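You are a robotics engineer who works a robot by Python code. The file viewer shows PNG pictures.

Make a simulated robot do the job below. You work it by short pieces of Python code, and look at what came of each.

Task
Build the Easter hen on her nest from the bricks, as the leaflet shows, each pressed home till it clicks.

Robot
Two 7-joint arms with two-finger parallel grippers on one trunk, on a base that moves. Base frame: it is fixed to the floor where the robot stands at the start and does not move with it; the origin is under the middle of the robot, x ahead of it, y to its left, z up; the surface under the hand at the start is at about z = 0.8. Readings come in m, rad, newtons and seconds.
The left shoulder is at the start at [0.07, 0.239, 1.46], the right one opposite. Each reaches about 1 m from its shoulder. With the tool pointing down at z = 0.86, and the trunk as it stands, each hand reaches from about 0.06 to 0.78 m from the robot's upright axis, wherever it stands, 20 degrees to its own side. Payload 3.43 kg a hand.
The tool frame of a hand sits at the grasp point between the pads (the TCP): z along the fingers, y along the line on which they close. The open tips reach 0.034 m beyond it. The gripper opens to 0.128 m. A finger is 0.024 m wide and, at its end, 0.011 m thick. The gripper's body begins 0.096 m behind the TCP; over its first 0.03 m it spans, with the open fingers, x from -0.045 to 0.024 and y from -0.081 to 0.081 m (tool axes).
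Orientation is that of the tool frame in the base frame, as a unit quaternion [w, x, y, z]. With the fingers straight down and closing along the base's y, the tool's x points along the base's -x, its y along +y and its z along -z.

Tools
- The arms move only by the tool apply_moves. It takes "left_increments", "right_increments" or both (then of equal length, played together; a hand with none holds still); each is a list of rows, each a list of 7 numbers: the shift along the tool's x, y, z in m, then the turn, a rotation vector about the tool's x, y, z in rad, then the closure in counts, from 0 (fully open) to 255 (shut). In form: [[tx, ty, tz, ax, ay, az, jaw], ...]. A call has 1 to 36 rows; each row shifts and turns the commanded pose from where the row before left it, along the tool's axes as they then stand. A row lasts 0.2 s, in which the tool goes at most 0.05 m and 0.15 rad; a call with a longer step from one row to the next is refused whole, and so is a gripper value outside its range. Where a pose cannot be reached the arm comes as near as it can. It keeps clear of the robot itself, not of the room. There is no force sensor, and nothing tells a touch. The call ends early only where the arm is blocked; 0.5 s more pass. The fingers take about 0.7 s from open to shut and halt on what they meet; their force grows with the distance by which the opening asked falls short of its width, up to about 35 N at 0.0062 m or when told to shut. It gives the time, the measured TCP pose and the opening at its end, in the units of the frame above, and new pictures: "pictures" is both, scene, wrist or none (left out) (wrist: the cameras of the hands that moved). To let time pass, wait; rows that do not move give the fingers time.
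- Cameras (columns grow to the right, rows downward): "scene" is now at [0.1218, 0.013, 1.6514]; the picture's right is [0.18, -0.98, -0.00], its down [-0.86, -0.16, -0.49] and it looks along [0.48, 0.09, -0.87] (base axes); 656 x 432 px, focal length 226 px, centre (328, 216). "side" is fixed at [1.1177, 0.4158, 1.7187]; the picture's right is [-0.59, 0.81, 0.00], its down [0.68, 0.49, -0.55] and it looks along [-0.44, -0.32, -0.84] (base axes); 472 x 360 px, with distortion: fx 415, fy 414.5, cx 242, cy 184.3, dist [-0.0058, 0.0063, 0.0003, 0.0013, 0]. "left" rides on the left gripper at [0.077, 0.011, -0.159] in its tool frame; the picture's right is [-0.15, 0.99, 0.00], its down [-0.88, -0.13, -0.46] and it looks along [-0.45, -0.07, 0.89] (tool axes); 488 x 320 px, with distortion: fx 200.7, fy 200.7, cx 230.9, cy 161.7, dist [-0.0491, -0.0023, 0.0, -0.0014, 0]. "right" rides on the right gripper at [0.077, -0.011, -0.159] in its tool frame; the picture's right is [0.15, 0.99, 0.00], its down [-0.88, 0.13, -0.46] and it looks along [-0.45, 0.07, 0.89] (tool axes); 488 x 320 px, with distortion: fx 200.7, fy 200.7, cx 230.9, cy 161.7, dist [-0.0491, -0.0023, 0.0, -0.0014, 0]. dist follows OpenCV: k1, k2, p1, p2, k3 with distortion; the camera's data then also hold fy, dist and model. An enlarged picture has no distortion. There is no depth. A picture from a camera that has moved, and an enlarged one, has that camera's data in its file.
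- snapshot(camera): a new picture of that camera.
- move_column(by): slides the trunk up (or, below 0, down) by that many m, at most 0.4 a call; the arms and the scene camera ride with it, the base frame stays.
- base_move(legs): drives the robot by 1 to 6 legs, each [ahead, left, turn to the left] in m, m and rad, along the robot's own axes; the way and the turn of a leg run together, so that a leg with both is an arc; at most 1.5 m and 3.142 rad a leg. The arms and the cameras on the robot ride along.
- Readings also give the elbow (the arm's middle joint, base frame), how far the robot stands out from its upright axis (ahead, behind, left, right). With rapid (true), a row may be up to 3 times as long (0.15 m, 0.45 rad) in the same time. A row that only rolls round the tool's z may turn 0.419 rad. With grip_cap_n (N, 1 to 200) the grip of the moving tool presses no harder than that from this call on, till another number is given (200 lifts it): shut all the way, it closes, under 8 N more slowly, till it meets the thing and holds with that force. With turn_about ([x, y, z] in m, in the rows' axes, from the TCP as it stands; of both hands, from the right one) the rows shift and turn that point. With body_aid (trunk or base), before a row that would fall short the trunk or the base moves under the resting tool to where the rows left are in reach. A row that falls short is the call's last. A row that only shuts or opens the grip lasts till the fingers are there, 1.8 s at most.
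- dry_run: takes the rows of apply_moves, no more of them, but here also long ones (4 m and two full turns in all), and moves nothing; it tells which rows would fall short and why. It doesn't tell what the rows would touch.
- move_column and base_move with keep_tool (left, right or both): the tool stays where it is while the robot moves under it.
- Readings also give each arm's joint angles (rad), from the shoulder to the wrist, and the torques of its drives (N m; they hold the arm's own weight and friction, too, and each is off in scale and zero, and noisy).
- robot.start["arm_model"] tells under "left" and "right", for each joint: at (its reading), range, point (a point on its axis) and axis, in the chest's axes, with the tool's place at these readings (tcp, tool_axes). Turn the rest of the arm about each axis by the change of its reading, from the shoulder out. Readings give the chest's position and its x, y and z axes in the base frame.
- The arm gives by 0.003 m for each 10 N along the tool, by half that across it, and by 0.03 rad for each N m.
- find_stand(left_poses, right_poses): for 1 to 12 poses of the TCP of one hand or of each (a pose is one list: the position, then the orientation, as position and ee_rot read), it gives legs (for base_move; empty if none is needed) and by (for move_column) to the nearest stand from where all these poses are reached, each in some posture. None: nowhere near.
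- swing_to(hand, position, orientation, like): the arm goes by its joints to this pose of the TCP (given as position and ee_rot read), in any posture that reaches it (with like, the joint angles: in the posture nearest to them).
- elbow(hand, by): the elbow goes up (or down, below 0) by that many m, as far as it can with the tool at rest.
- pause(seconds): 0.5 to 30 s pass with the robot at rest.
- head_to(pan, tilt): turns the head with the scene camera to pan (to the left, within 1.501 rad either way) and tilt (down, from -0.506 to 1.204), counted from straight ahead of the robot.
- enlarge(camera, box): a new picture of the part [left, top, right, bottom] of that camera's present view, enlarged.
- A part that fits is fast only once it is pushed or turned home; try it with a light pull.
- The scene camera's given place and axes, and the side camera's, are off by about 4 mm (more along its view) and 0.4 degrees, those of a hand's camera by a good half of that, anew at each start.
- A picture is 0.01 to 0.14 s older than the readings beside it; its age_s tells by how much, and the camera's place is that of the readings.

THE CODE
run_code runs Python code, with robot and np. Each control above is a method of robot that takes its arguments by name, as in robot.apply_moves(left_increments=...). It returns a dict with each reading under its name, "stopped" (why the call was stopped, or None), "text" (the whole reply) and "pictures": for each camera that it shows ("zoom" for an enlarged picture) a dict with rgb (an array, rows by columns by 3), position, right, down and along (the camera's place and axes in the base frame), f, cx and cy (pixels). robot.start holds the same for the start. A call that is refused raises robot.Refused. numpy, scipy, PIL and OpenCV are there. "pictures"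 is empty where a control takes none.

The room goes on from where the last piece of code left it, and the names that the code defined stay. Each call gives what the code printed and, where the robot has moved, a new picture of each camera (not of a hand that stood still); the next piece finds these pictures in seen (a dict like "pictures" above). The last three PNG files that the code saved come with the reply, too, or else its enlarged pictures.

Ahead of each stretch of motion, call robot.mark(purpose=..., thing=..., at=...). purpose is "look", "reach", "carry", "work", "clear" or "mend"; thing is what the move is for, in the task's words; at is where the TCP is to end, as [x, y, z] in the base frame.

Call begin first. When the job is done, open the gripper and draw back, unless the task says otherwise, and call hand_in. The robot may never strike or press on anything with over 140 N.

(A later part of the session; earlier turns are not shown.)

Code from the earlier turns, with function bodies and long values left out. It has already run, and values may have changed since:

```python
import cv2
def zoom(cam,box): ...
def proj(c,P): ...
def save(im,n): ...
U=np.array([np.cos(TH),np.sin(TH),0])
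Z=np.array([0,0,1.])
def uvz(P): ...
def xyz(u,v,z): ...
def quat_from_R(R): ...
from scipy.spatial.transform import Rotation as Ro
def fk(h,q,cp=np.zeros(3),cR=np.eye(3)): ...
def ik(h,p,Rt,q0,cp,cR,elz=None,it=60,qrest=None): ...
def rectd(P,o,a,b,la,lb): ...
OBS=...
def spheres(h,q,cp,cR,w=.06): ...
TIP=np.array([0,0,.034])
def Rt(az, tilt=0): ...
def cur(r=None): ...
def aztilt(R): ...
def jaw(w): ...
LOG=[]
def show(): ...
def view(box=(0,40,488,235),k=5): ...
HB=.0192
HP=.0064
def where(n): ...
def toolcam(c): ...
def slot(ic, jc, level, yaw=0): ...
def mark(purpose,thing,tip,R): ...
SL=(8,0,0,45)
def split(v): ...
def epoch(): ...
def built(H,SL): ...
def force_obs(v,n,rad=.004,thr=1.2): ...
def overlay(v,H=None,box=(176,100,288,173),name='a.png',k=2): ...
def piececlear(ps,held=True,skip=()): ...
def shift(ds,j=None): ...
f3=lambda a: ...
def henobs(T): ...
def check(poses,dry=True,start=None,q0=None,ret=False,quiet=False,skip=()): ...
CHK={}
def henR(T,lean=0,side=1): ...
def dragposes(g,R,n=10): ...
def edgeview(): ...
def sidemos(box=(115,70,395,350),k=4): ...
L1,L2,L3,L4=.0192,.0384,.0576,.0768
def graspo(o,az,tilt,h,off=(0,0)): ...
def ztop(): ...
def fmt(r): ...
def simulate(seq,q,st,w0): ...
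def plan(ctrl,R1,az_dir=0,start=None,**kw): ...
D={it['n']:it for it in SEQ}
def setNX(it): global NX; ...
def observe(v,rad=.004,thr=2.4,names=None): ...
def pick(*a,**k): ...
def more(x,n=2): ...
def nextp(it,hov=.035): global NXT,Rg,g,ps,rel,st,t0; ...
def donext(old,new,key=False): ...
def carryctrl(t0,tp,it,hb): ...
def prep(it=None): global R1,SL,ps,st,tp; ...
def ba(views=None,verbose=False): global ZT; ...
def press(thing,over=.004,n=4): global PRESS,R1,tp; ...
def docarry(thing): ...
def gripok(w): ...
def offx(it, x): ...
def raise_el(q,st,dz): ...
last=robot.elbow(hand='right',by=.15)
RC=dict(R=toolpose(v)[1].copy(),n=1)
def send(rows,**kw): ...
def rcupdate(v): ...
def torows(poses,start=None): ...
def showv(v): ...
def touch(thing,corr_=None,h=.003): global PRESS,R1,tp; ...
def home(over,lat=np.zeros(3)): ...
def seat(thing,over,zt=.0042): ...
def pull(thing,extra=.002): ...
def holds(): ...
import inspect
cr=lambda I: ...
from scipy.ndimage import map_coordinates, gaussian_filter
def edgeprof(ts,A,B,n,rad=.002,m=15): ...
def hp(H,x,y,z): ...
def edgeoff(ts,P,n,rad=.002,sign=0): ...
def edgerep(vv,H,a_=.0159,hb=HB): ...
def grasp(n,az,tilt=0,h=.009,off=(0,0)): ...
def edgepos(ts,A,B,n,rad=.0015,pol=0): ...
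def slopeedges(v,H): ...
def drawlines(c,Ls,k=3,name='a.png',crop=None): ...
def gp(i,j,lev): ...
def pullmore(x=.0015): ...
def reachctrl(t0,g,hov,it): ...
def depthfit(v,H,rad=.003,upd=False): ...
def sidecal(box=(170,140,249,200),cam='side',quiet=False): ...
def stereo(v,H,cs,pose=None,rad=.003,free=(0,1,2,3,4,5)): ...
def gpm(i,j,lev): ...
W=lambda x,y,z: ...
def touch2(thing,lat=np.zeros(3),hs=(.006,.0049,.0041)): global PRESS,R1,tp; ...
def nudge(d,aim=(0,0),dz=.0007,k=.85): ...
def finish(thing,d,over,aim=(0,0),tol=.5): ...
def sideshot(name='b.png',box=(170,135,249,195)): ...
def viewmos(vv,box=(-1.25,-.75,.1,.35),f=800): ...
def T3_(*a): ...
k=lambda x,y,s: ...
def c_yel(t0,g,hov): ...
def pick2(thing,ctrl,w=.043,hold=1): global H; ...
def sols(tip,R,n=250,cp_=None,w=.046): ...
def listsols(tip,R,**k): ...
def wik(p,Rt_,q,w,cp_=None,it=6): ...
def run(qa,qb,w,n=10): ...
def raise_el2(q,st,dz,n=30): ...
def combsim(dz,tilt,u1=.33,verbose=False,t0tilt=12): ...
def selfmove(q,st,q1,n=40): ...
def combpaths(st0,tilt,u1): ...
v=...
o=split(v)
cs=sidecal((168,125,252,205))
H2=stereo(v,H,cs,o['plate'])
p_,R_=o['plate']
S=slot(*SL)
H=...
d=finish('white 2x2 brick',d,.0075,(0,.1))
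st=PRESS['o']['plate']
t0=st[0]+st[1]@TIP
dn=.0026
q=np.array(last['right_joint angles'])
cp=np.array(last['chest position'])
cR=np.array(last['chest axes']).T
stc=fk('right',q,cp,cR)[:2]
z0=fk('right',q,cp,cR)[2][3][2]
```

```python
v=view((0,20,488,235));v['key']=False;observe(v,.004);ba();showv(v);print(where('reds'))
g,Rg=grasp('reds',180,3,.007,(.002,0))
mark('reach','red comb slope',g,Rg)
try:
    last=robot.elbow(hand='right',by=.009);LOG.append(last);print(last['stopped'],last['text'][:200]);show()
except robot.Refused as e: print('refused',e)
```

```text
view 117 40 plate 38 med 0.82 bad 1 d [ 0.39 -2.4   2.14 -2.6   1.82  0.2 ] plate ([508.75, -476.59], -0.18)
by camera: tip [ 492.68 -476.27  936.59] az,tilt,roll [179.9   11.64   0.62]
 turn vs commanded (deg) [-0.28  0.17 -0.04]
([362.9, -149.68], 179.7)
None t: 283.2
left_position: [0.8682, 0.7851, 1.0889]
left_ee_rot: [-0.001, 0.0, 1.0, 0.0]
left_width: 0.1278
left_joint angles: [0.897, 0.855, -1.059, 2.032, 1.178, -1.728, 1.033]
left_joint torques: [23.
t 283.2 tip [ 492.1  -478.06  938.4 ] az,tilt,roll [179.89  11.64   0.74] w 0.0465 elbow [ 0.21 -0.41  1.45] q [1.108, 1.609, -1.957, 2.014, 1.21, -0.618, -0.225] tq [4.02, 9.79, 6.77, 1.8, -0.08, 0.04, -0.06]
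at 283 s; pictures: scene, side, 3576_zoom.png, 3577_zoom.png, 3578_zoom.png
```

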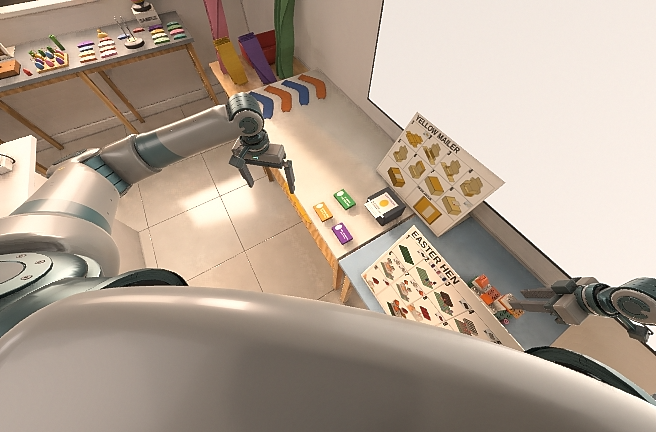

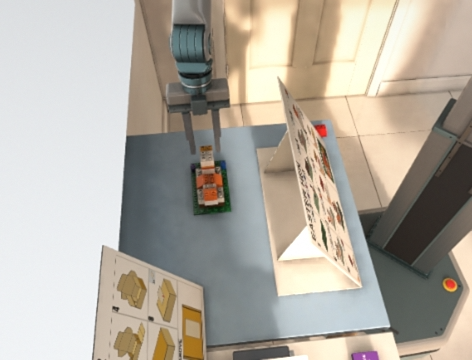

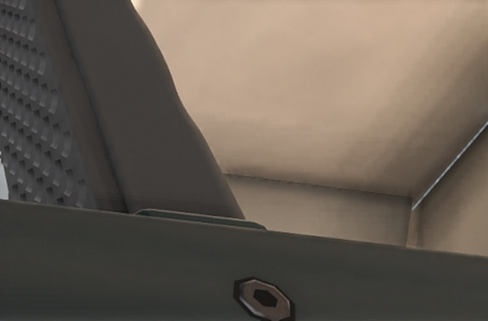

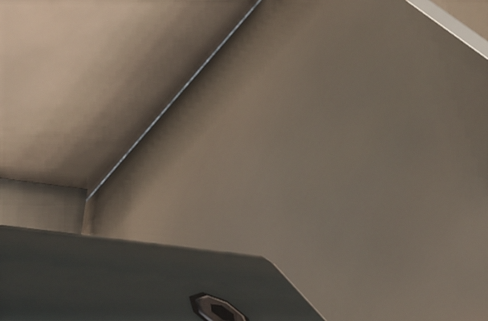

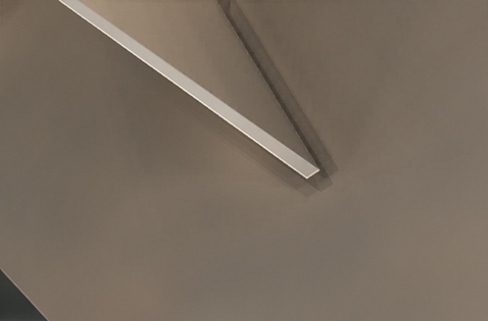

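```python
print(last['text'][380:])
q=np.array(last['right_joint angles']);cp=np.array(last['chest position']);cR=np.array(last['chest axes']).T
stc=fk('right',q,cp,cR)[:2];qs=selfmove(q,stc,.42)
P2=xyz(.385,-.46,.945);qt=qs
for a in np.linspace(0,1,8):
    Rm=Rt(179.7,11.6+(3-11.6)*a);tm=(stc[0]+stc[1]@TIP)*(1-a)+P2*a;qt,e=ik('right',tm-Rm@TIP,Rm,qt,cp,cR)
print(qt.round(3))
for a in np.linspace(0,1,9):
    qq=q+(qt-q)*a;t,R,pts,axs=fk('right',qq,cp,cR);S=spheres('right',qq,cp,cR,.046);print(f3(t+R@TIP),np.round(aztilt(R),1),min((rectd(S[:,:3],*o)-S[:,3]).min() for o in OBS.values()).round(3))
```

```text
65
right_joint angles: [1.108, 1.609, -1.957, 2.014, 1.21, -0.618, -0.225]
right_joint torques: [4.02, 9.79, 6.77, 1.8, -0.08, 0.04, -0.06]
right_elbow: [0.4294, -0.1568, 1.4463]
trunk travel left (down, up): [-0.939, 0.001]
robot x, y, heading: [0.3533, 0.5157, -0.0]
stands out: [0.57, 0.299, 0.625, 0.739]
chest position: [0.3574, 0.5119, 1.4613]
chest axes: [[1.0, -0.0004, -0.0026], [0.0004, 1.0, 0.0009], [0.0026, -0.0009, 1.0]]
head pan, tilt: [0.185, 1.054]
[ 0.352  1.732 -1.374  2.041  1.143 -0.563 -0.195]
[ 488.6 -475.6  939.1] [179.7  11.8   0.5] 0.11
[ 474.6 -471.8  937.2] [179.3  10.9   0.6] 0.106
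[ 460.6 -468.7  936.3] [178.9   9.9   0.7] 0.104
[ 446.7 -466.1  936.1] [178.7   8.9   0.6] 0.101
[ 433.  -464.   936.8] [178.6   7.8   0.5] 0.1
[ 419.9 -462.4  938.1] [178.6   6.6   0.4] 0.098
[ 407.4 -461.3  940. ] [178.8   5.4   0.3] 0.097
[ 395.7 -460.5  942.3] [179.2   4.2   0.1] 0.096
[ 385. -460.  945.] [179.7   3.    0. ] 0.096
at 283 s; pictures: none, as the robot has not moved
```

```python
Rm=Rt(179.7,3);P2=xyz(.385,-.46,.947)
mark('reach','red comb slope',g,Rg)
try:
    last=robot.swing_to(hand='right',position=[float(x) for x in P2-Rm@TIP],orientation=[float(x) for x in quat_from_R(Rm)],like=[float(x) for x in qt]);LOG.append(last);print(last['stopped']);show()
    RC['R']=Rm.copy();RC['n']=2
except robot.Refused as e: print('refused',e)
cp=np.array(last['chest position']);cR=np.array(last['chest axes']).T
st=cur();st=(st[0],RC['R']);u1=.33
g,Rg=grasp('reds',180,3,.006,(.002,0))
ps=plan([xyz(u1+.015,-.435,.915),xyz(u1,-.33,.865),xyz(u1+.005,-.2,.838),np.r_[(g-U*.006)[:2],.838],g+Z*.028-U*.004],Rg,w=.046,start=st,v=.03)
r=check(ps+[(g-Rg@TIP,Rg,jaw(.046))],quiet=True);print(fmt(r),r['clear'],r['margin']);print(r['Q'].round(2));piececlear(ps,False)
for p_,R_,j_ in ps: print(f3(p_+R_@TIP), np.round(aztilt(R_),1))
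print(robot.dry_run(right_increments=torows(ps,st))['text'])
```

```text
None
t 285.8 tip [ 387.26 -460.96  949.56] az,tilt,roll [179.82   3.45   0.  ] w 0.0465 elbow [ 0.2  -0.39  1.51] q [0.323, 1.752, -1.354, 2.049, 1.155, -0.538, -0.206] tq [1.68, 21.06, 5.1, 0.41, 0.02, -0.01, -0.09]
ok  mg 0.25 q6 0.41 step 0.21 {'hen': (21, 30)} elb [ 0.23 -0.38  1.29] q [ 0.1  1.2 -1.9  2.2 -0.3 -0.9  1.1] {'hen': (0.021, 14, 30)} [1.28 0.81 0.62 0.25 1.71 1.04 1.88]
[[ 0.32  1.75 -1.35  2.05  1.16 -0.54 -0.21]
 [ 0.32  1.74 -1.36  2.04  1.14 -0.55 -0.19]
 [ 0.3   1.73 -1.41  2.03  1.07 -0.49 -0.14]
 [ 0.29  1.72 -1.48  2.04  0.93 -0.44 -0.03]
 [ 0.3   1.7  -1.56  2.05  0.74 -0.41  0.14]
 [ 0.32  1.67 -1.65  2.07  0.53 -0.42  0.34]
 [ 0.33  1.64 -1.73  2.1   0.32 -0.44  0.52]
 [ 0.33  1.61 -1.8   2.12  0.14 -0.49  0.69]
 [ 0.31  1.57 -1.85  2.15 -0.01 -0.55  0.83]
 [ 0.28  1.52 -1.88  2.17 -0.12 -0.62  0.94]
 [ 0.24  1.48 -1.91  2.2  -0.21 -0.7   1.01]
 [ 0.2   1.42 -1.92  2.22 -0.27 -0.78  1.07]
 [ 0.16  1.36 -1.94  2.24 -0.31 -0.87  1.1 ]
 [ 0.14  1.32 -1.94  2.26 -0.33 -0.95  1.11]
 [ 0.13  1.29 -1.94  2.26 -0.33 -0.97  1.11]
 [ 0.14  1.24 -1.94  2.19 -0.31 -0.95  1.12]]
near (mm,row): {}
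[ 380.3 -456.5  943.9] [179.7   3.    0. ]
[ 366.8 -445.   931.6] [179.7   3.    0. ]
[ 351.9 -425.5  915.3] [179.7   3.    0. ]
[ 341.8 -402.1  900.2] [179.7   3.    0. ]
[ 336.6 -376.1  887. ] [179.7   3.    0. ]
[ 333.8 -348.9  875.7] [179.7   3.    0. ]
[ 332.3 -320.9  866. ] [179.7   3.    0. ]
[ 331.9 -292.4  857.8] [179.7   3.    0. ]
[ 332.6 -263.5  851.2] [179.7   3.    0. ]
[ 334.3 -234.4  845.5] [179.7   3.    0. ]
[ 337.5 -205.3  840.7] [179.7   3.    0. ]
[ 344.2 -176.8  838. ] [179.7   3.    0. ]
[ 352.5 -156.9  836.9] [179.7   3.    0. ]
[ 356.9 -149.7  832.9] [179.7   3.    0. ]
every row is in reach
at 286 s; pictures: scene, right, side
```

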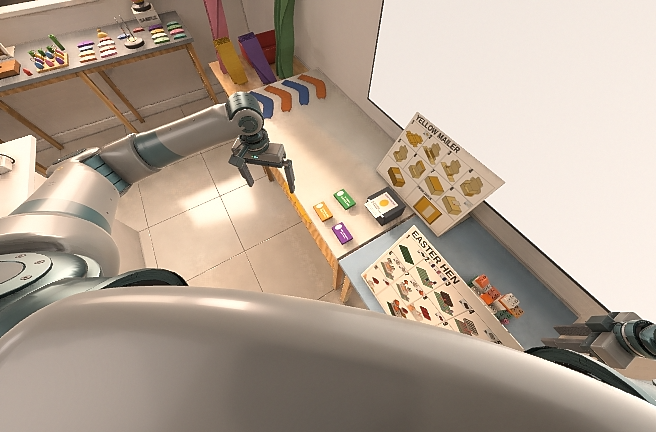

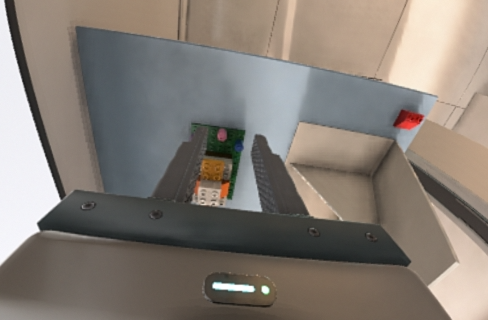

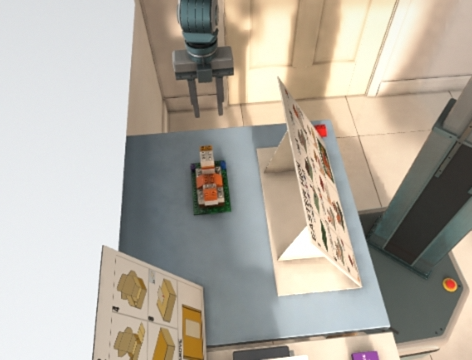

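```python
D['reds']=dict(n='reds',az=180,tilt=3,h=.006,w=.046,SL=(5.5,2.5,L4+2*HP+HB,180),wrel=.04,off=(.002,0));setNX(D['reds'])
mark('reach','red comb slope',g,Rg);send(torows(ps,st));show();print('model q',CHK['Q'][-2].round(2))
v=view((0,20,488,235));v['key']=False;observe(v,.004);force_obs(v,'reds',thr=1.6);ba();showv(v);print(where('reds'));overlay(v,None,(130,60,330,191))
z=zoom('side',(255,60,375,180));save(cv2.resize(z['rgb'],None,fx=2.5,fy=2.5,interpolation=cv2.INTER_CUBIC),'b.png')
```

```text
t 289.7 tip [ 356.05 -149.    832.05] az,tilt,roll [179.82   3.06   0.28] w 0.0465 elbow [ 0.23 -0.39  1.32] q [0.108, 1.293, -1.932, 2.255, -0.344, -0.962, 1.117] tq [-2.77, 16.4, -1.69, 5.42, -0.11, 0.0, -0.03]
model q [ 0.13  1.29 -1.94  2.26 -0.33 -0.97  1.11]
reds [4.6 4.3] [[-0.4, 0.1], [-0.5, 0.1]]
 view 118 10 plate 8 med 0.32 bad 0 d [-0.06  0.09 -0.05 -0.87 -0.02  0.01] plate ([507.83, -476.01], -0.22)
by camera: tip [ 355.38 -148.85  831.93] az,tilt,roll [179.76   2.98   0.33]
 turn vs commanded (deg) [-0.33  0.02 -0.04]
([362.75, -149.64], 179.6)
at 290 s; pictures: scene, right, side, a.png, b.png
```

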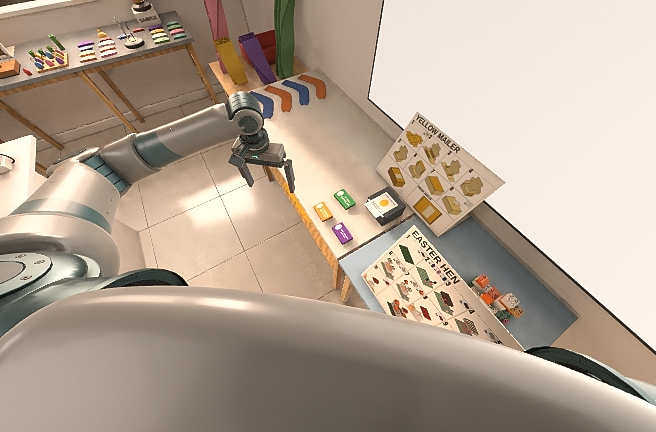

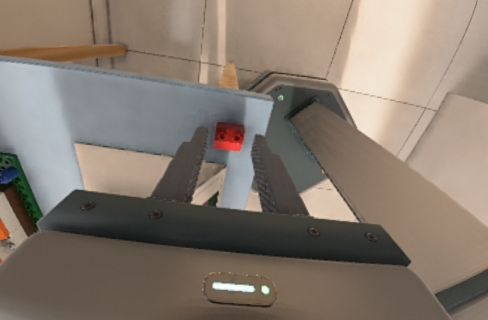

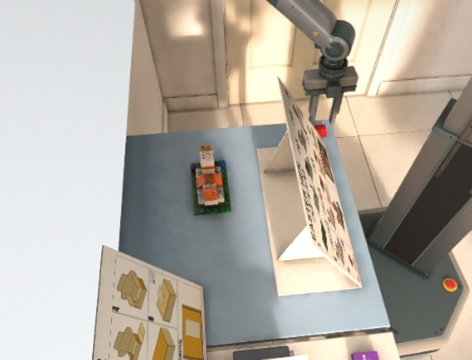

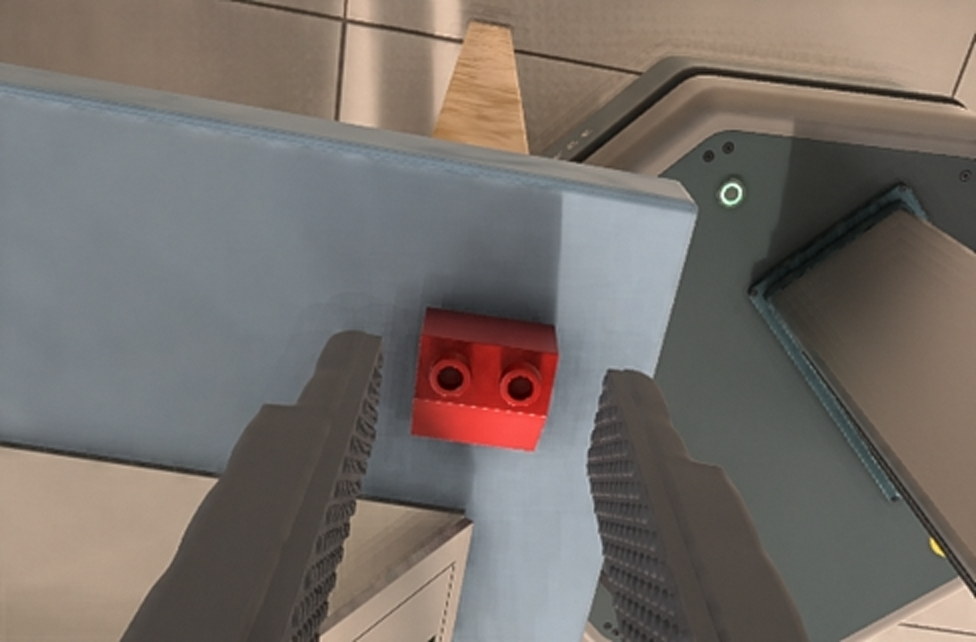

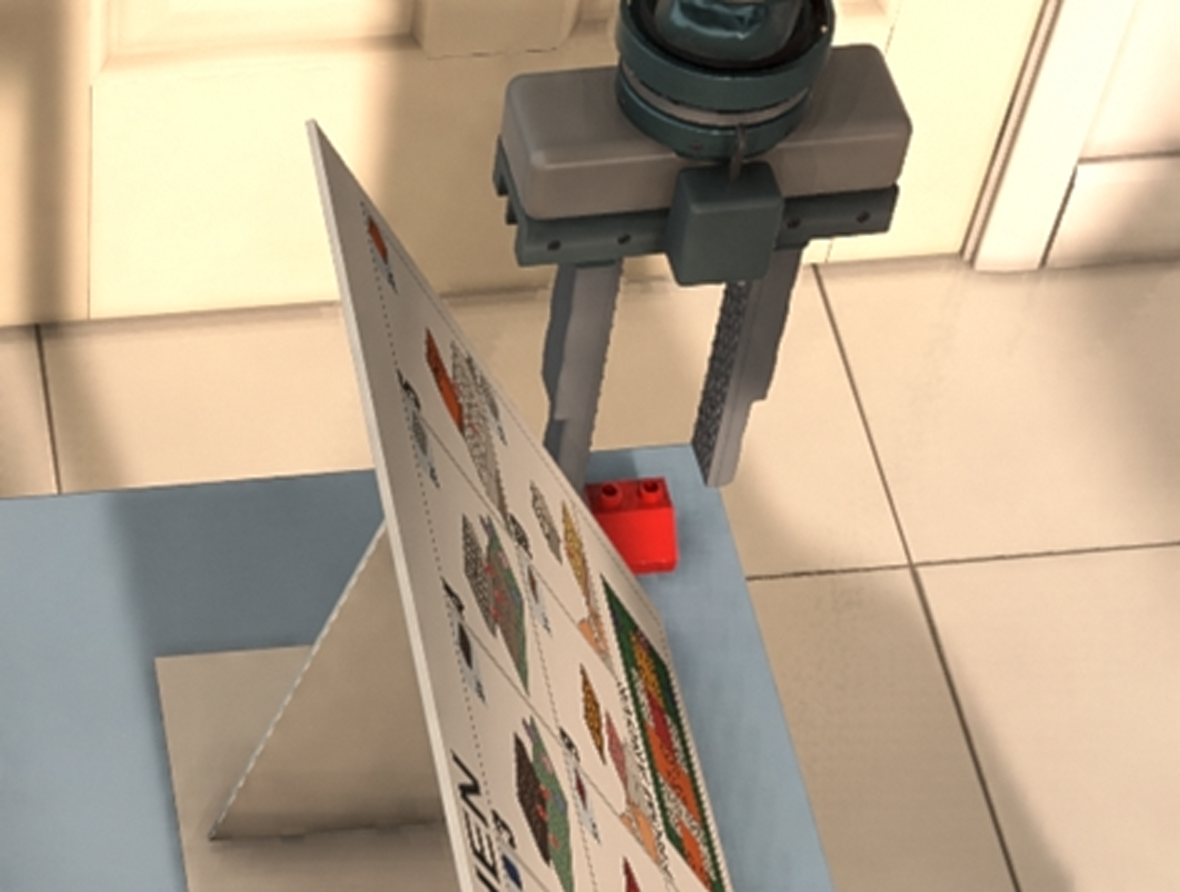

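```python
v=pick2('red comb slope',lambda t0,g:[g+(t0-g)*np.array([.3,.3,.7]),g+Z*.008,g],w=.0425)
print(gripok(.032),last['right_width'])
NX['ctrl2']=lambda t0,tp:[t0+Z*.016,xyz(u1+.005,-.18,.84),xyz(u1,-.33,.87),xyz(u1+.02,-.45,.945),np.r_[tp[:2],.968],tp+Z*.016,tp];NX['vel']=.032
ok=prep();print(ok,CHK['clear'],CHK['margin'])
for p_,R_,j_ in ps: print(f3(p_+R_@TIP), np.round(aztilt(R_),1),j_)
print(CHK['Q'][::2].round(2))
```

```text
ok  mg 0.26 q6 0.94 step 0.03 {'hen': (21, 30)} elb [ 0.23 -0.38  1.29] q [ 0.1  1.2 -1.9  2.2 -0.3 -0.9  1.1]
near (mm,row): {('fing', 'reds'): (5.1, 1.0)}
t 291.6 tip [ 360.67 -150.75  806.55] az,tilt,roll [179.81   3.    -0.19] w 0.0307 elbow [ 0.24 -0.39  1.29] q [0.134, 1.232, -1.953, 2.182, -0.337, -0.955, 1.143] tq [-1.91, 16.67, -1.59, 5.77, -0.14, -0.06, -0.06]
wanted [ 360.75 -149.62  804.92]
before ([362.75, -149.64], 179.6)
reds_g119 [4.3 4. ] [[-0.1, 1.0], [-0.1, 0.9]]
 view 119 7 plate 5 med 0.13 bad 0 d [-0.01 -0.05  0.08  0.02 -0.04 -0.01] plate ([507.67, -476.22], -0.22)
by camera: tip [ 360.18 -148.76  805.49] az,tilt,roll [179.67   2.95  -0.21]
 turn vs commanded (deg) [-0.01  0.07 -0.1 ]
in hand: bottom centre [-2.07  0.1  40.68] yaw rel 0.04
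after ([362.59, -148.7], 179.63)
in-hand change xyz mm [ 0.16 -0.02 -0.4 ] yaw -0.0 rms 0.0 [4.4 4. ]
True 0.0307
rows 20 ok  mg 0.28 q6 0.43 step 0.21 {'hen': (23, 30)} elb [ 0.23 -0.42  1.42] q [ 0.4  1.5 -1.2  2.   1.1 -0.8 -0.1]
to [179.8   2.9  -0.2] [ 489.3 -476.2  930.2]
near (mm,row): {('piece', 'built w22B_g112'): (5.0, 19.0)}
every row is in reach
True {'hen': (0.023, 0, 30)} [1.29 0.82 0.61 0.28 1.7  1.05 1.86]
[ 359.6 -149.5  812. ] [179.7   2.9  -0.2] 255.0
[ 355.  -155.2  823.3] [179.7   2.9  -0.2] 255.0
[ 344.3 -169.9  833.5] [179.7   2.9  -0.2] 255.0
[ 337.4 -195.8  841.7] [179.7   2.9  -0.2] 255.0
[ 334.1 -225.2  848.7] [179.7   2.9  -0.2] 255.0
[ 332.5 -254.9  855. ] [179.7   2.9  -0.2] 255.0
[ 332.  -284.5  861.9] [179.7   2.9  -0.2] 255.0
[ 332.5 -313.6  870.9] [179.7   2.9  -0.2] 255.0
[ 334.2 -341.8  882.1] [179.7   2.9  -0.2] 255.0
[ 336.9 -369.   895.3] [179.8   2.9  -0.2] 255.0
[ 341.  -395.   910.6] [179.8   2.9  -0.2] 255.0
[ 350.  -419.4  926.2] [179.8   2.9  -0.2] 255.0
[ 367.2 -440.3  939.8] [179.8   2.9  -0.2] 255.0
[ 391.6 -455.   950.1] [179.8   2.9  -0.2] 255.0
[ 420.1 -463.2  956.6] [179.8   2.9  -0.2] 255.0
[ 449.7 -468.8  960.8] [179.8   2.9  -0.2] 255.0
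[ 477.2 -474.   962.3] [179.8   2.9  -0.2] 255.0
[ 489.3 -476.2  950.5] [179.8   2.9  -0.2] 255.0
[ 489.3 -476.2  936.7] [179.8   2.9  -0.2] 255.0
[ 489.3 -476.2  930.2] [179.8   2.9  -0.2] 255.0
[[ 0.13  1.23 -1.95  2.18 -0.34 -0.96  1.14]
 [ 0.15  1.28 -1.96  2.23 -0.32 -0.95  1.12]
 [ 0.2   1.4  -1.95  2.23 -0.3  -0.82  1.09]
 [ 0.29  1.52 -1.92  2.19 -0.15 -0.65  0.96]
 [ 0.38  1.61 -1.86  2.15  0.11 -0.51  0.72]
 [ 0.39  1.69 -1.72  2.1   0.5  -0.44  0.36]
 [ 0.34  1.74 -1.53  2.07  0.9  -0.45 -0.01]
 [ 0.37  1.73 -1.37  2.07  1.12 -0.59 -0.17]
 [ 0.43  1.66 -1.26  2.08  1.16 -0.77 -0.14]
 [ 0.46  1.56 -1.22  2.05  1.15 -0.87 -0.11]
 [ 0.44  1.53 -1.23  2.02  1.12 -0.85 -0.1 ]]
at 292 s; pictures: scene, right, side, b.png
```

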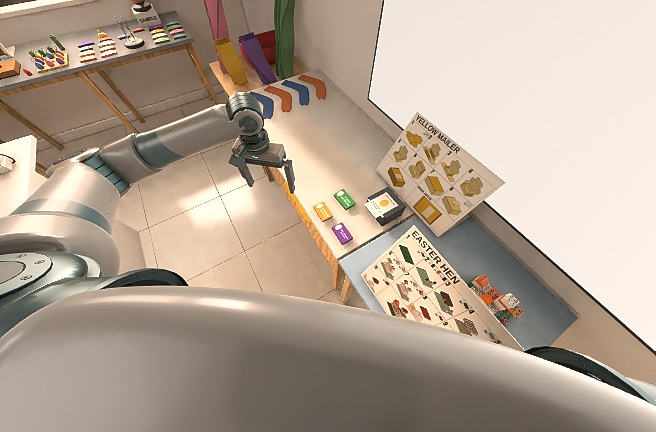

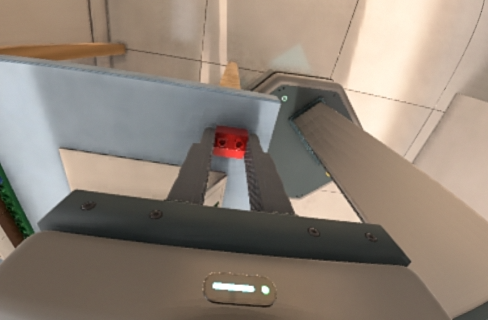

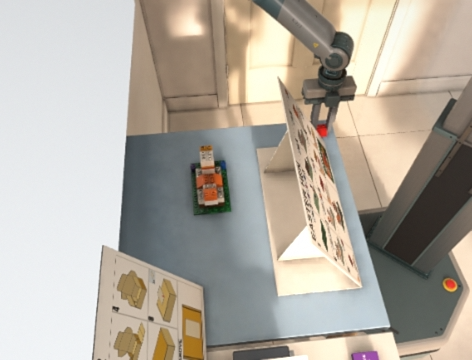

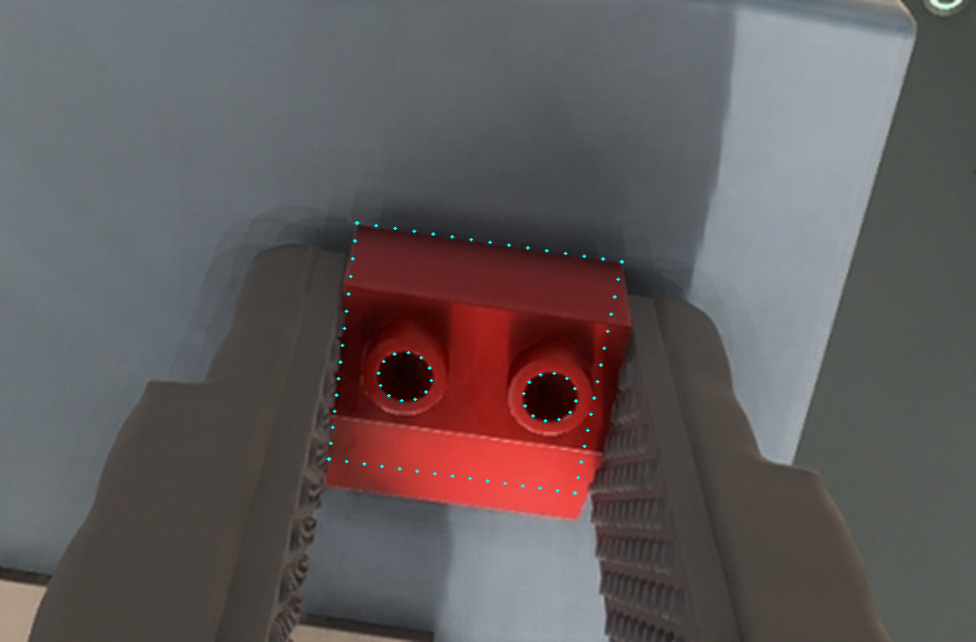

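```python
ps=[(st[0]+Z*.002,st[1],255.)]+ps
v=docarry('red comb slope');depthfit(v,H)
o=split(v);cs=sidecal((168,118,256,205));H2=stereo(v,H,cs,o['plate'])
p_,R_=o['plate'];S=slot(*SL);print((uvz(p_+R_@H2['t']-S[0])*1000).round(2),uvz(np.degrees(Ro.from_matrix(R_@H2['R']@S[1].T).as_rotvec())).round(2));sideshot(box=(170,118,249,178))
```

```text
t 296.4 tip [ 489.68 -477.79  929.45] az,tilt,roll [179.81   3.    -0.19] w 0.0307 elbow [ 0.22 -0.42  1.42] q [0.361, 1.538, -1.166, 2.03, 1.105, -0.833, -0.094] tq [5.53, 19.28, 6.77, 1.71, -0.21, -0.14, -0.02]
model q [ 0.44  1.53 -1.23  2.02  1.12 -0.85 -0.1 ]
 view 120 25 plate 25 med 0.75 bad 0 d [ 0.03 -0.89  1.52 -2.99  1.24  0.77] plate ([508.16, -477.56], -0.34)
by camera: tip [ 489.02 -477.39  928.73] az,tilt,roll [179.69   3.16  -0.24]
 turn vs commanded (deg) [ 0.03 -0.16  0.05]
held studs shift [[0.27, 0.01], [0.26, 0.0]] [3.7 3.3]
piece - seat (u,v,z mm) [-0.71  0.13  8.05] turn about u,v,z [-0.03 -0.21 -0.01]
in-hand change xyz mm [0.23 0.   0.08] yaw -0.04 rms 0.0 [3.7 3.3]
plate 25 tip [ 488.99 -477.42  928.62] [179.69   3.2   -0.22] med px 0.24
side cal 29 of 35 med 0.16
stereo: shift [ 0.91 -0.17 -1.62] turn [ 0.05 -0.   -0.03] scores [3.7 3.3] [2.7 2.9] res [0.  0.5 0.  2.6 1.1 0.  1.  0.1 0.  0.  0. ]
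[-1.74 -0.06  9.51] [-0.06 -0.25  0.02]
at 296 s; pictures: scene, right, side, a.png, b.png
```

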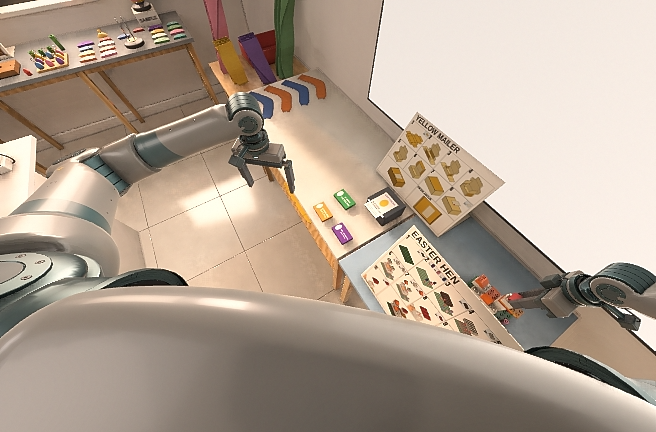

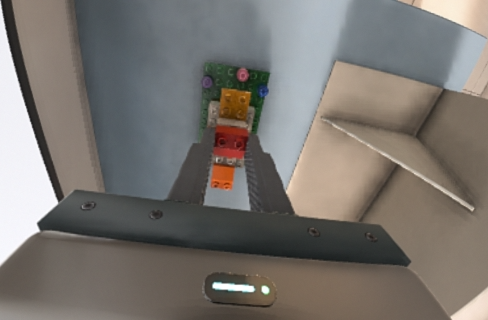

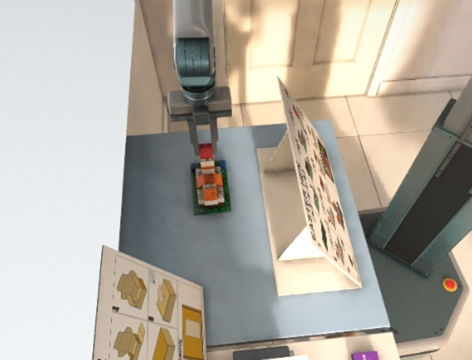

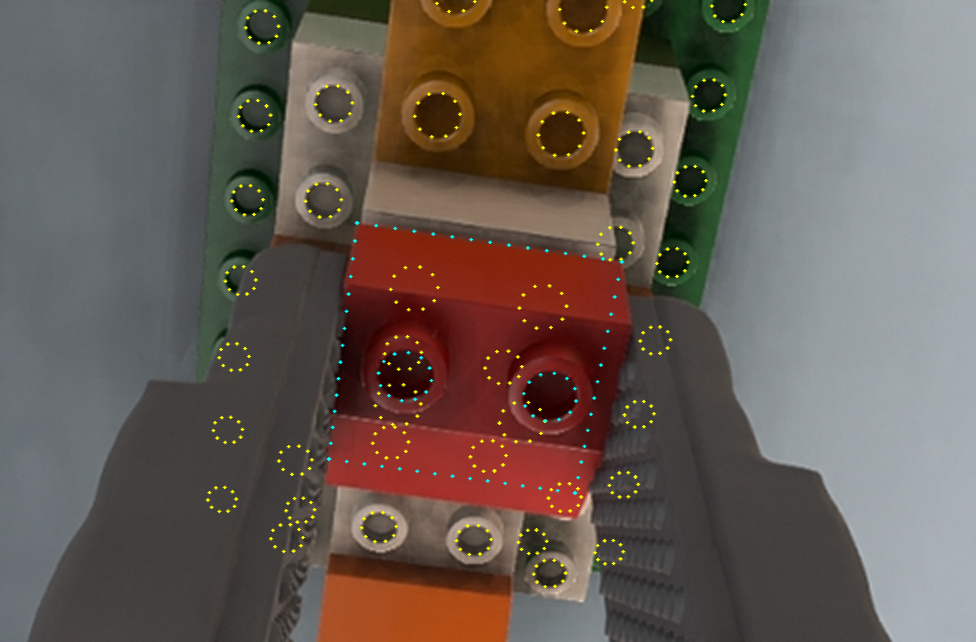

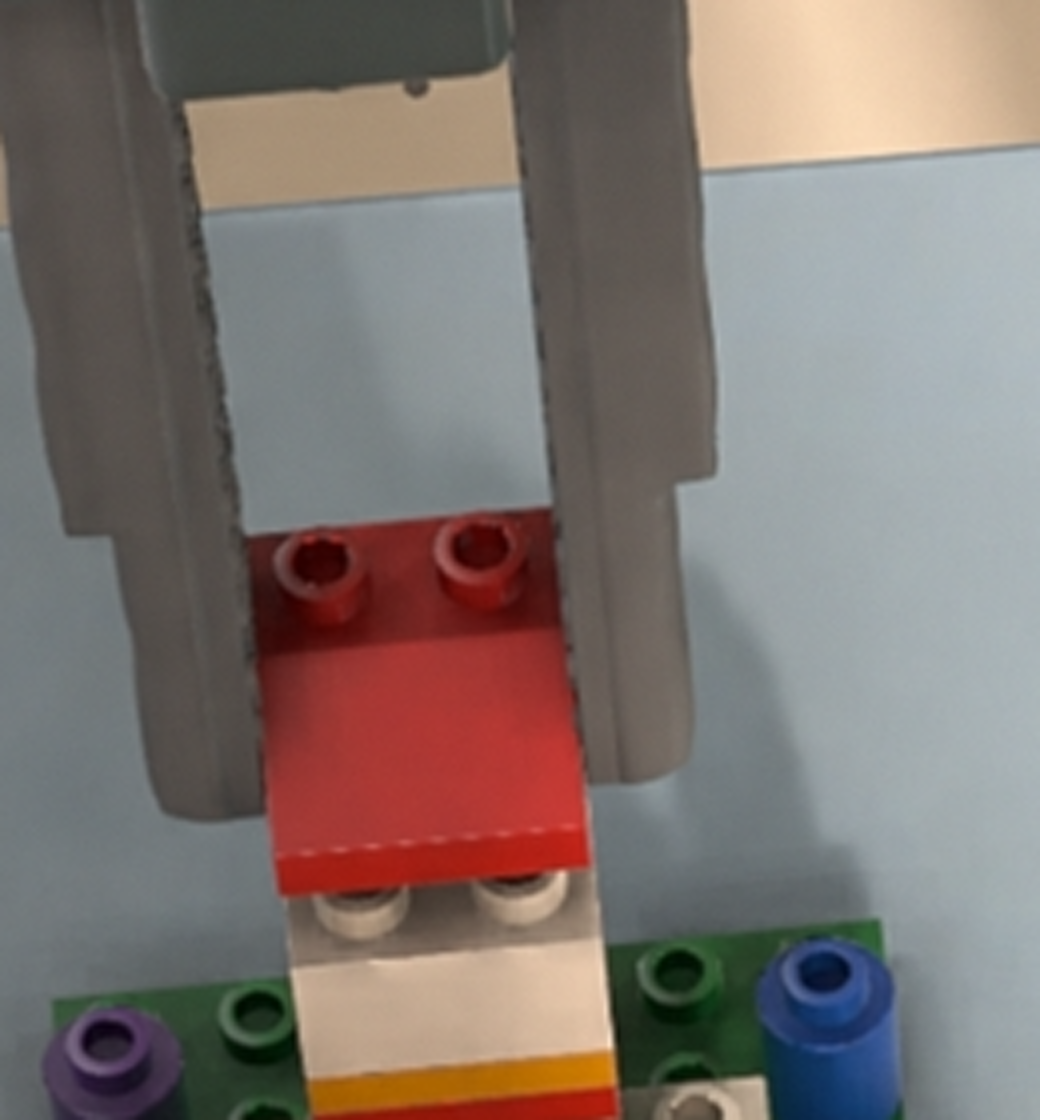

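```python
def peaks(ts,A,B,n,rad):
    s=np.linspace(-rad,rad,81);_,g=edgeprof(ts,A,B,n,rad,15);d=np.gradient(g);a=np.abs(d);out=[]
    for k in range(1,80):
        if a[k]>=a[k-1] and a[k]>a[k+1] and a[k]>.25*a.max():out.append((round(float((s[k]+(a[k-1]-a[k+1])/(2*(a[k-1]-2*a[k]+a[k+1])+1e-12)*(s[1]-s[0]))*1000),2),round(float(d[k]),1)))
    return out
def gapmeasure(v,cs,pose,dz0):
    lev=SL[2];p_,R_=pose;ch=[]
    for c in v['raw']:
        t=toolcam(c);ch.append(dict(t,position=p_+R_@t['position'],right=R_@t['right'],down=R_@t['down'],along=R_@t['along']))
    Pr=gpm(4.5+e_,2.5,lev);Pf=gpm(6.5-e_,2.5,lev);ks=(cs['position']-Pr)@U/(cs['position']-Pr)[2];kh=(ch[0]['position']-Pf)@U/(ch[0]['position']-Pf)[2];print('slopes',ks.round(3),kh.round(3))
    for nm,ts,i,k,js in(('side',[cs],4.5+e_,ks,(2.4,2.6)),('hand',ch,6.5-e_,kh,(1.8,3.2))):
        print(nm,'head top edge',peaks(ts,gpm(i,js[0],lev),gpm(i,js[1],lev),U,.003))
        off=-k*dz0*U;print(nm,'comb bottom edge (about %.2f)'%(-k*dz0*1000),peaks(ts,gpm(i,js[0],lev)+off,gpm(i,js[1],lev)+off,U,.003))
    return ks,kh
e_=.00625;ks,kh=gapmeasure(v,cs,o['plate'],.009)
z=zoom('right',(196,112,268,160));save(cv2.resize(z['rgb'],None,fx=2.5,fy=2.5,interpolation=cv2.INTER_CUBIC),'a.png')
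```

```text
slopes 0.736 -0.363
side head top edge [(-0.72, 5.0)]
side comb bottom edge (about -6.63) [(-2.62, -1.2), (-1.44, 0.4), (2.73, 0.8)]
hand head top edge [(0.29, -10.8)]
hand comb bottom edge (about 3.27) []
at 296 s; pictures: a.png
```

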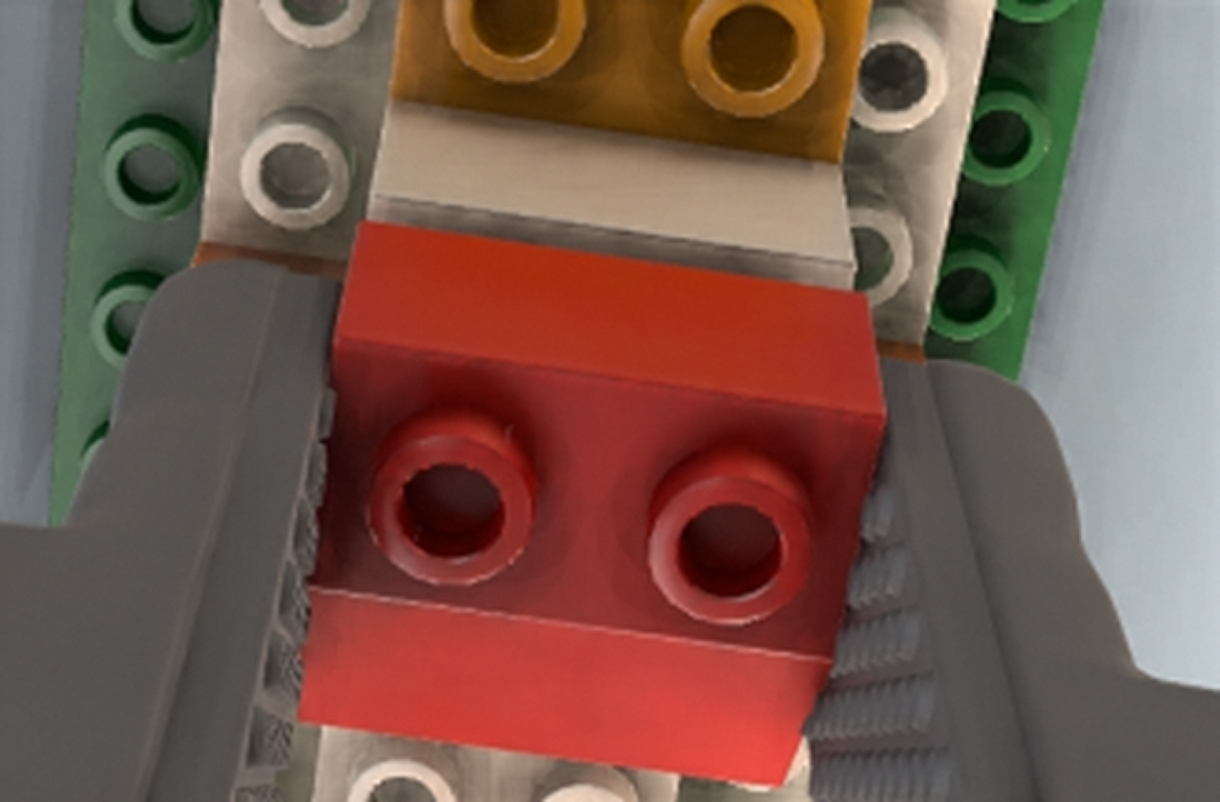

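```python
p_,R_=o['plate']
def wcam(c,pose):
    t=toolcam(c);p_,R_=pose;return dict(t,position=p_+R_@t['position'],right=R_@t['right'],down=R_@t['down'],along=R_@t['along'])
ch=wcam(zoom('right',(190,100,272,160)),o['plate']);lev=SL[2]
Ls=[(gpm(6.5,1.5,l),gpm(6.5,3.5,l),(0,0,255)) for l in(lev,lev-HB)]+[(p_+R_@hp(H,.016,-.016,z),p_+R_@hp(H,.016,.016,z),(0,255,0)) for z in(0,HB)]
drawlines(ch,Ls,k=2.5,name='a.png')
Ls=[(gpm(4.5,1.5,l),gpm(4.5,3.5,l),(0,0,255)) for l in(lev,lev-HB,lev-HB-HP,lev-HB-2*HP)]+[(p_+R_@hp(H,x,-.016,z),p_+R_@hp(H,x,.016,z),(0,255,0)) for x,z in((-.016,0),(-.016,.0064),(0,HB),(.016,HB))]
drawlines(cs,Ls,k=7,name='b.png',crop=(900,650,1900,2050))
def cprof(c,A,B,n,lo,hi):
    s=np.arange(lo,hi,.0001);P=(A+(B-A)*np.linspace(0,1,15)[:,None])[:,None]+s[None,:,None]*n;q=proj(c,P.reshape(-1,3));g=np.stack([map_coordinates(c['rgb'][...,k].astype(float),[q[:,1],q[:,0]],order=3) for k in range(3)],1).reshape(15,-1,3).mean(0)
    a=np.linalg.norm(np.gradient(g,axis=0),axis=1);return [(round(float(s[k]*1000),1),round(float(a[k]),1)) for k in range(1,len(s)-1) if a[k]>=a[k-1] and a[k]>a[k+1] and a[k]>1.5]
print('hand',cprof(ch,gpm(6.5,1.8,lev),gpm(6.5,3.2,lev),U,-.009,.012))
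print('side',cprof(cs,gpm(4.5,2.42,lev),gpm(4.5,2.58,lev),U,-.016,.016))
```

```text
hand [(-8.2, 6.0), (-5.8, 12.5), (-4.9, 7.3), (-4.4, 6.5), (-3.1, 2.2), (-0.0, 3.4), (0.5, 25.4), (0.9, 3.9), (1.3, 5.1), (2.3, 13.6), (10.5, 7.8), (11.4, 1.9), (11.7, 2.0)]
side [(-14.8, 5.2), (-9.5, 5.0), (-3.7, 1.8), (-0.8, 11.4), (13.0, 11.6)]
at 296 s; pictures: a.png, b.png
```

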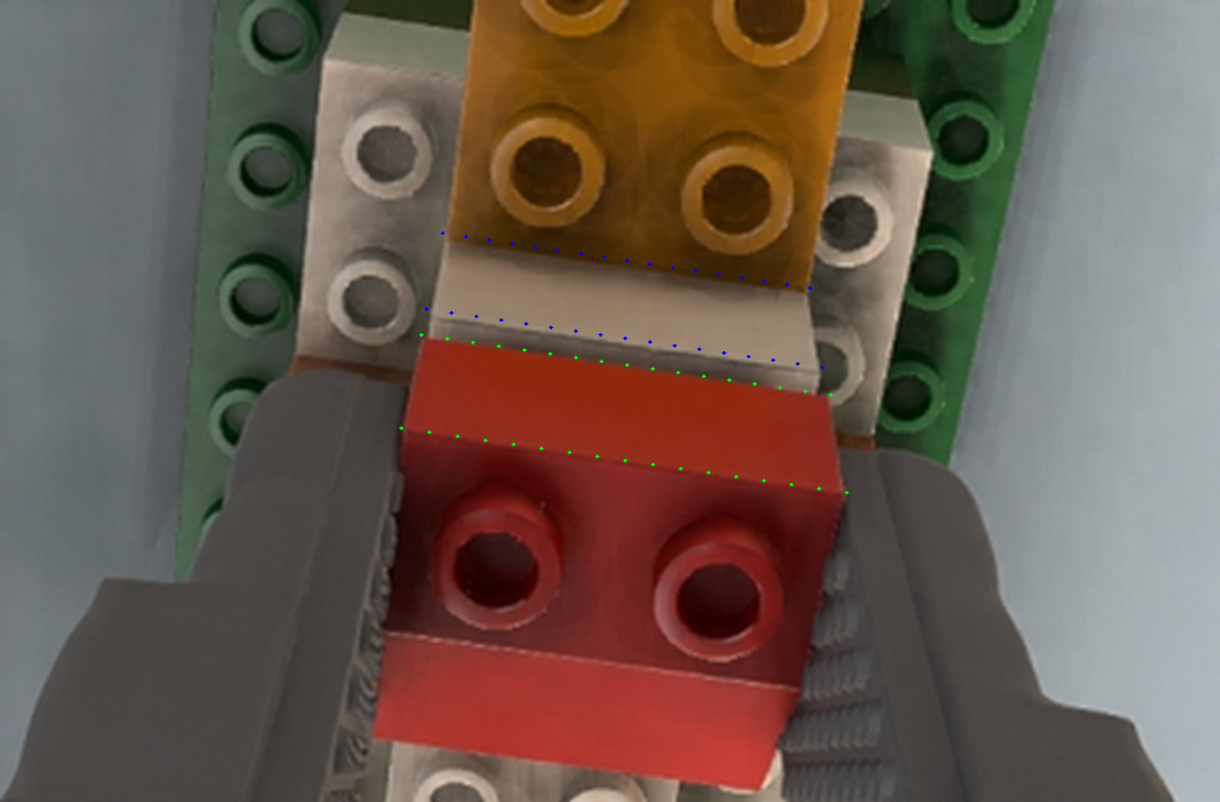

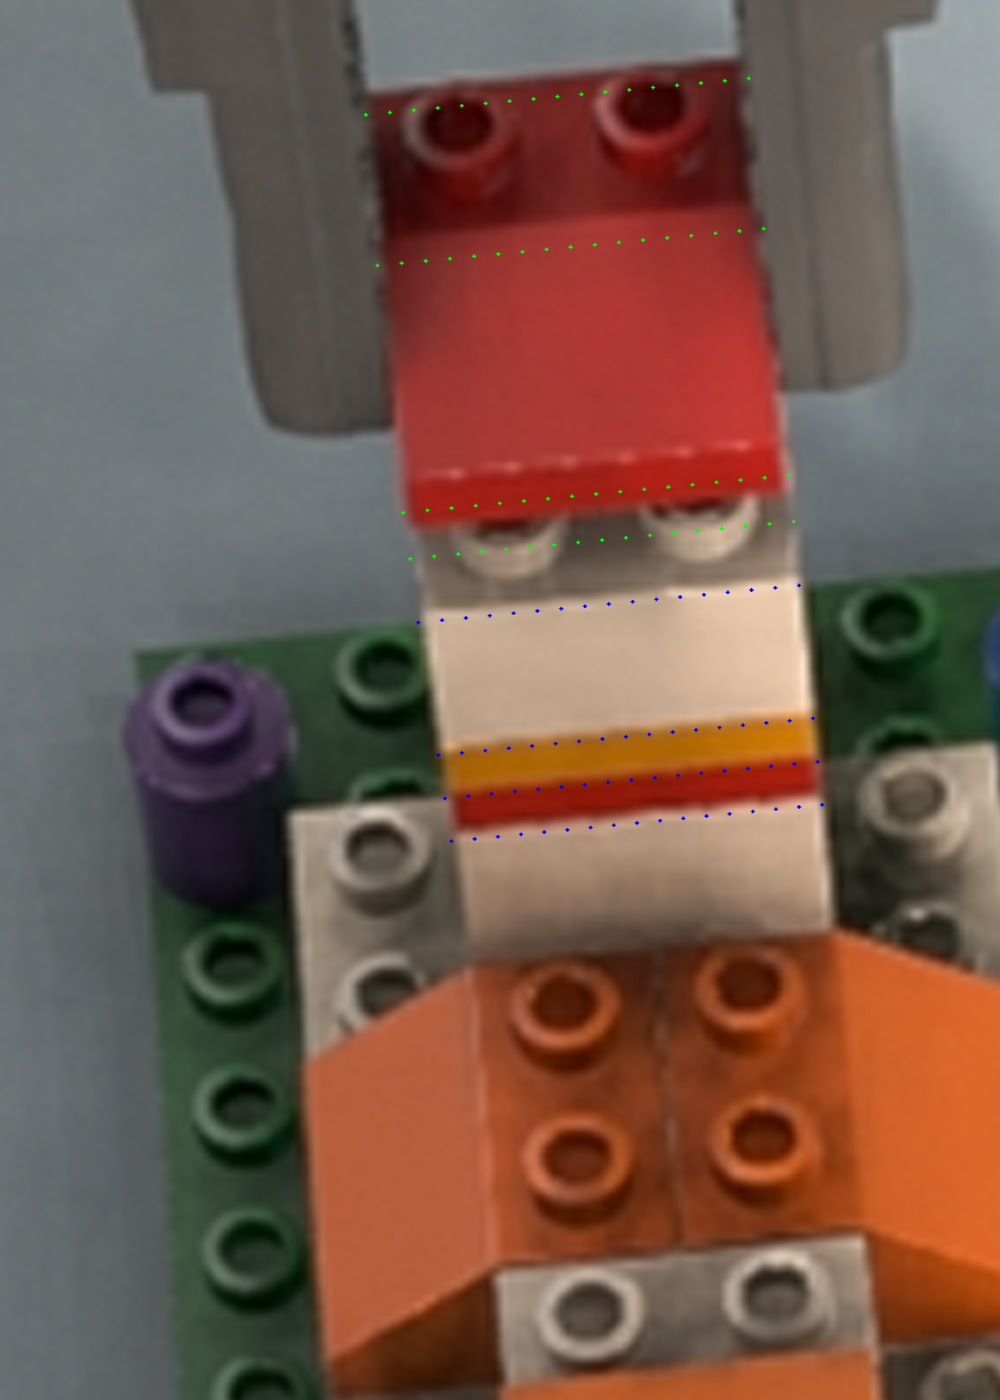

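```python
H=dict(H,t=H2['t']+np.array([-.00004,.00005,.00015]))
d=touch2('red comb slope',hs=(.0072,.0056,.0047,.0042));sideshot(box=(170,118,249,178))
```

```text
t 297.4 tip [ 491.42 -477.96  924.05] az,tilt,roll [179.7    3.07  -0.34] w 0.0307 elbow [ 0.22 -0.42  1.42] q [0.36, 1.525, -1.168, 2.019, 1.098, -0.833, -0.091] tq [4.99, 19.24, 6.69, 1.44, 0.02, -0.02, -0.1]
plate 25 tip [ 490.83 -477.45  923.37] [179.68   3.22  -0.25] med px 0.27
held studs shift [[-0.04, 0.06], [-0.02, -0.1]] [3.7 3.4]
PRESSED piece - seat [ 0.16 -0.05  4.12] turn [-0.04 -0.28 -0.02]
at 297 s; pictures: scene, right, side, a.png, b.png
```

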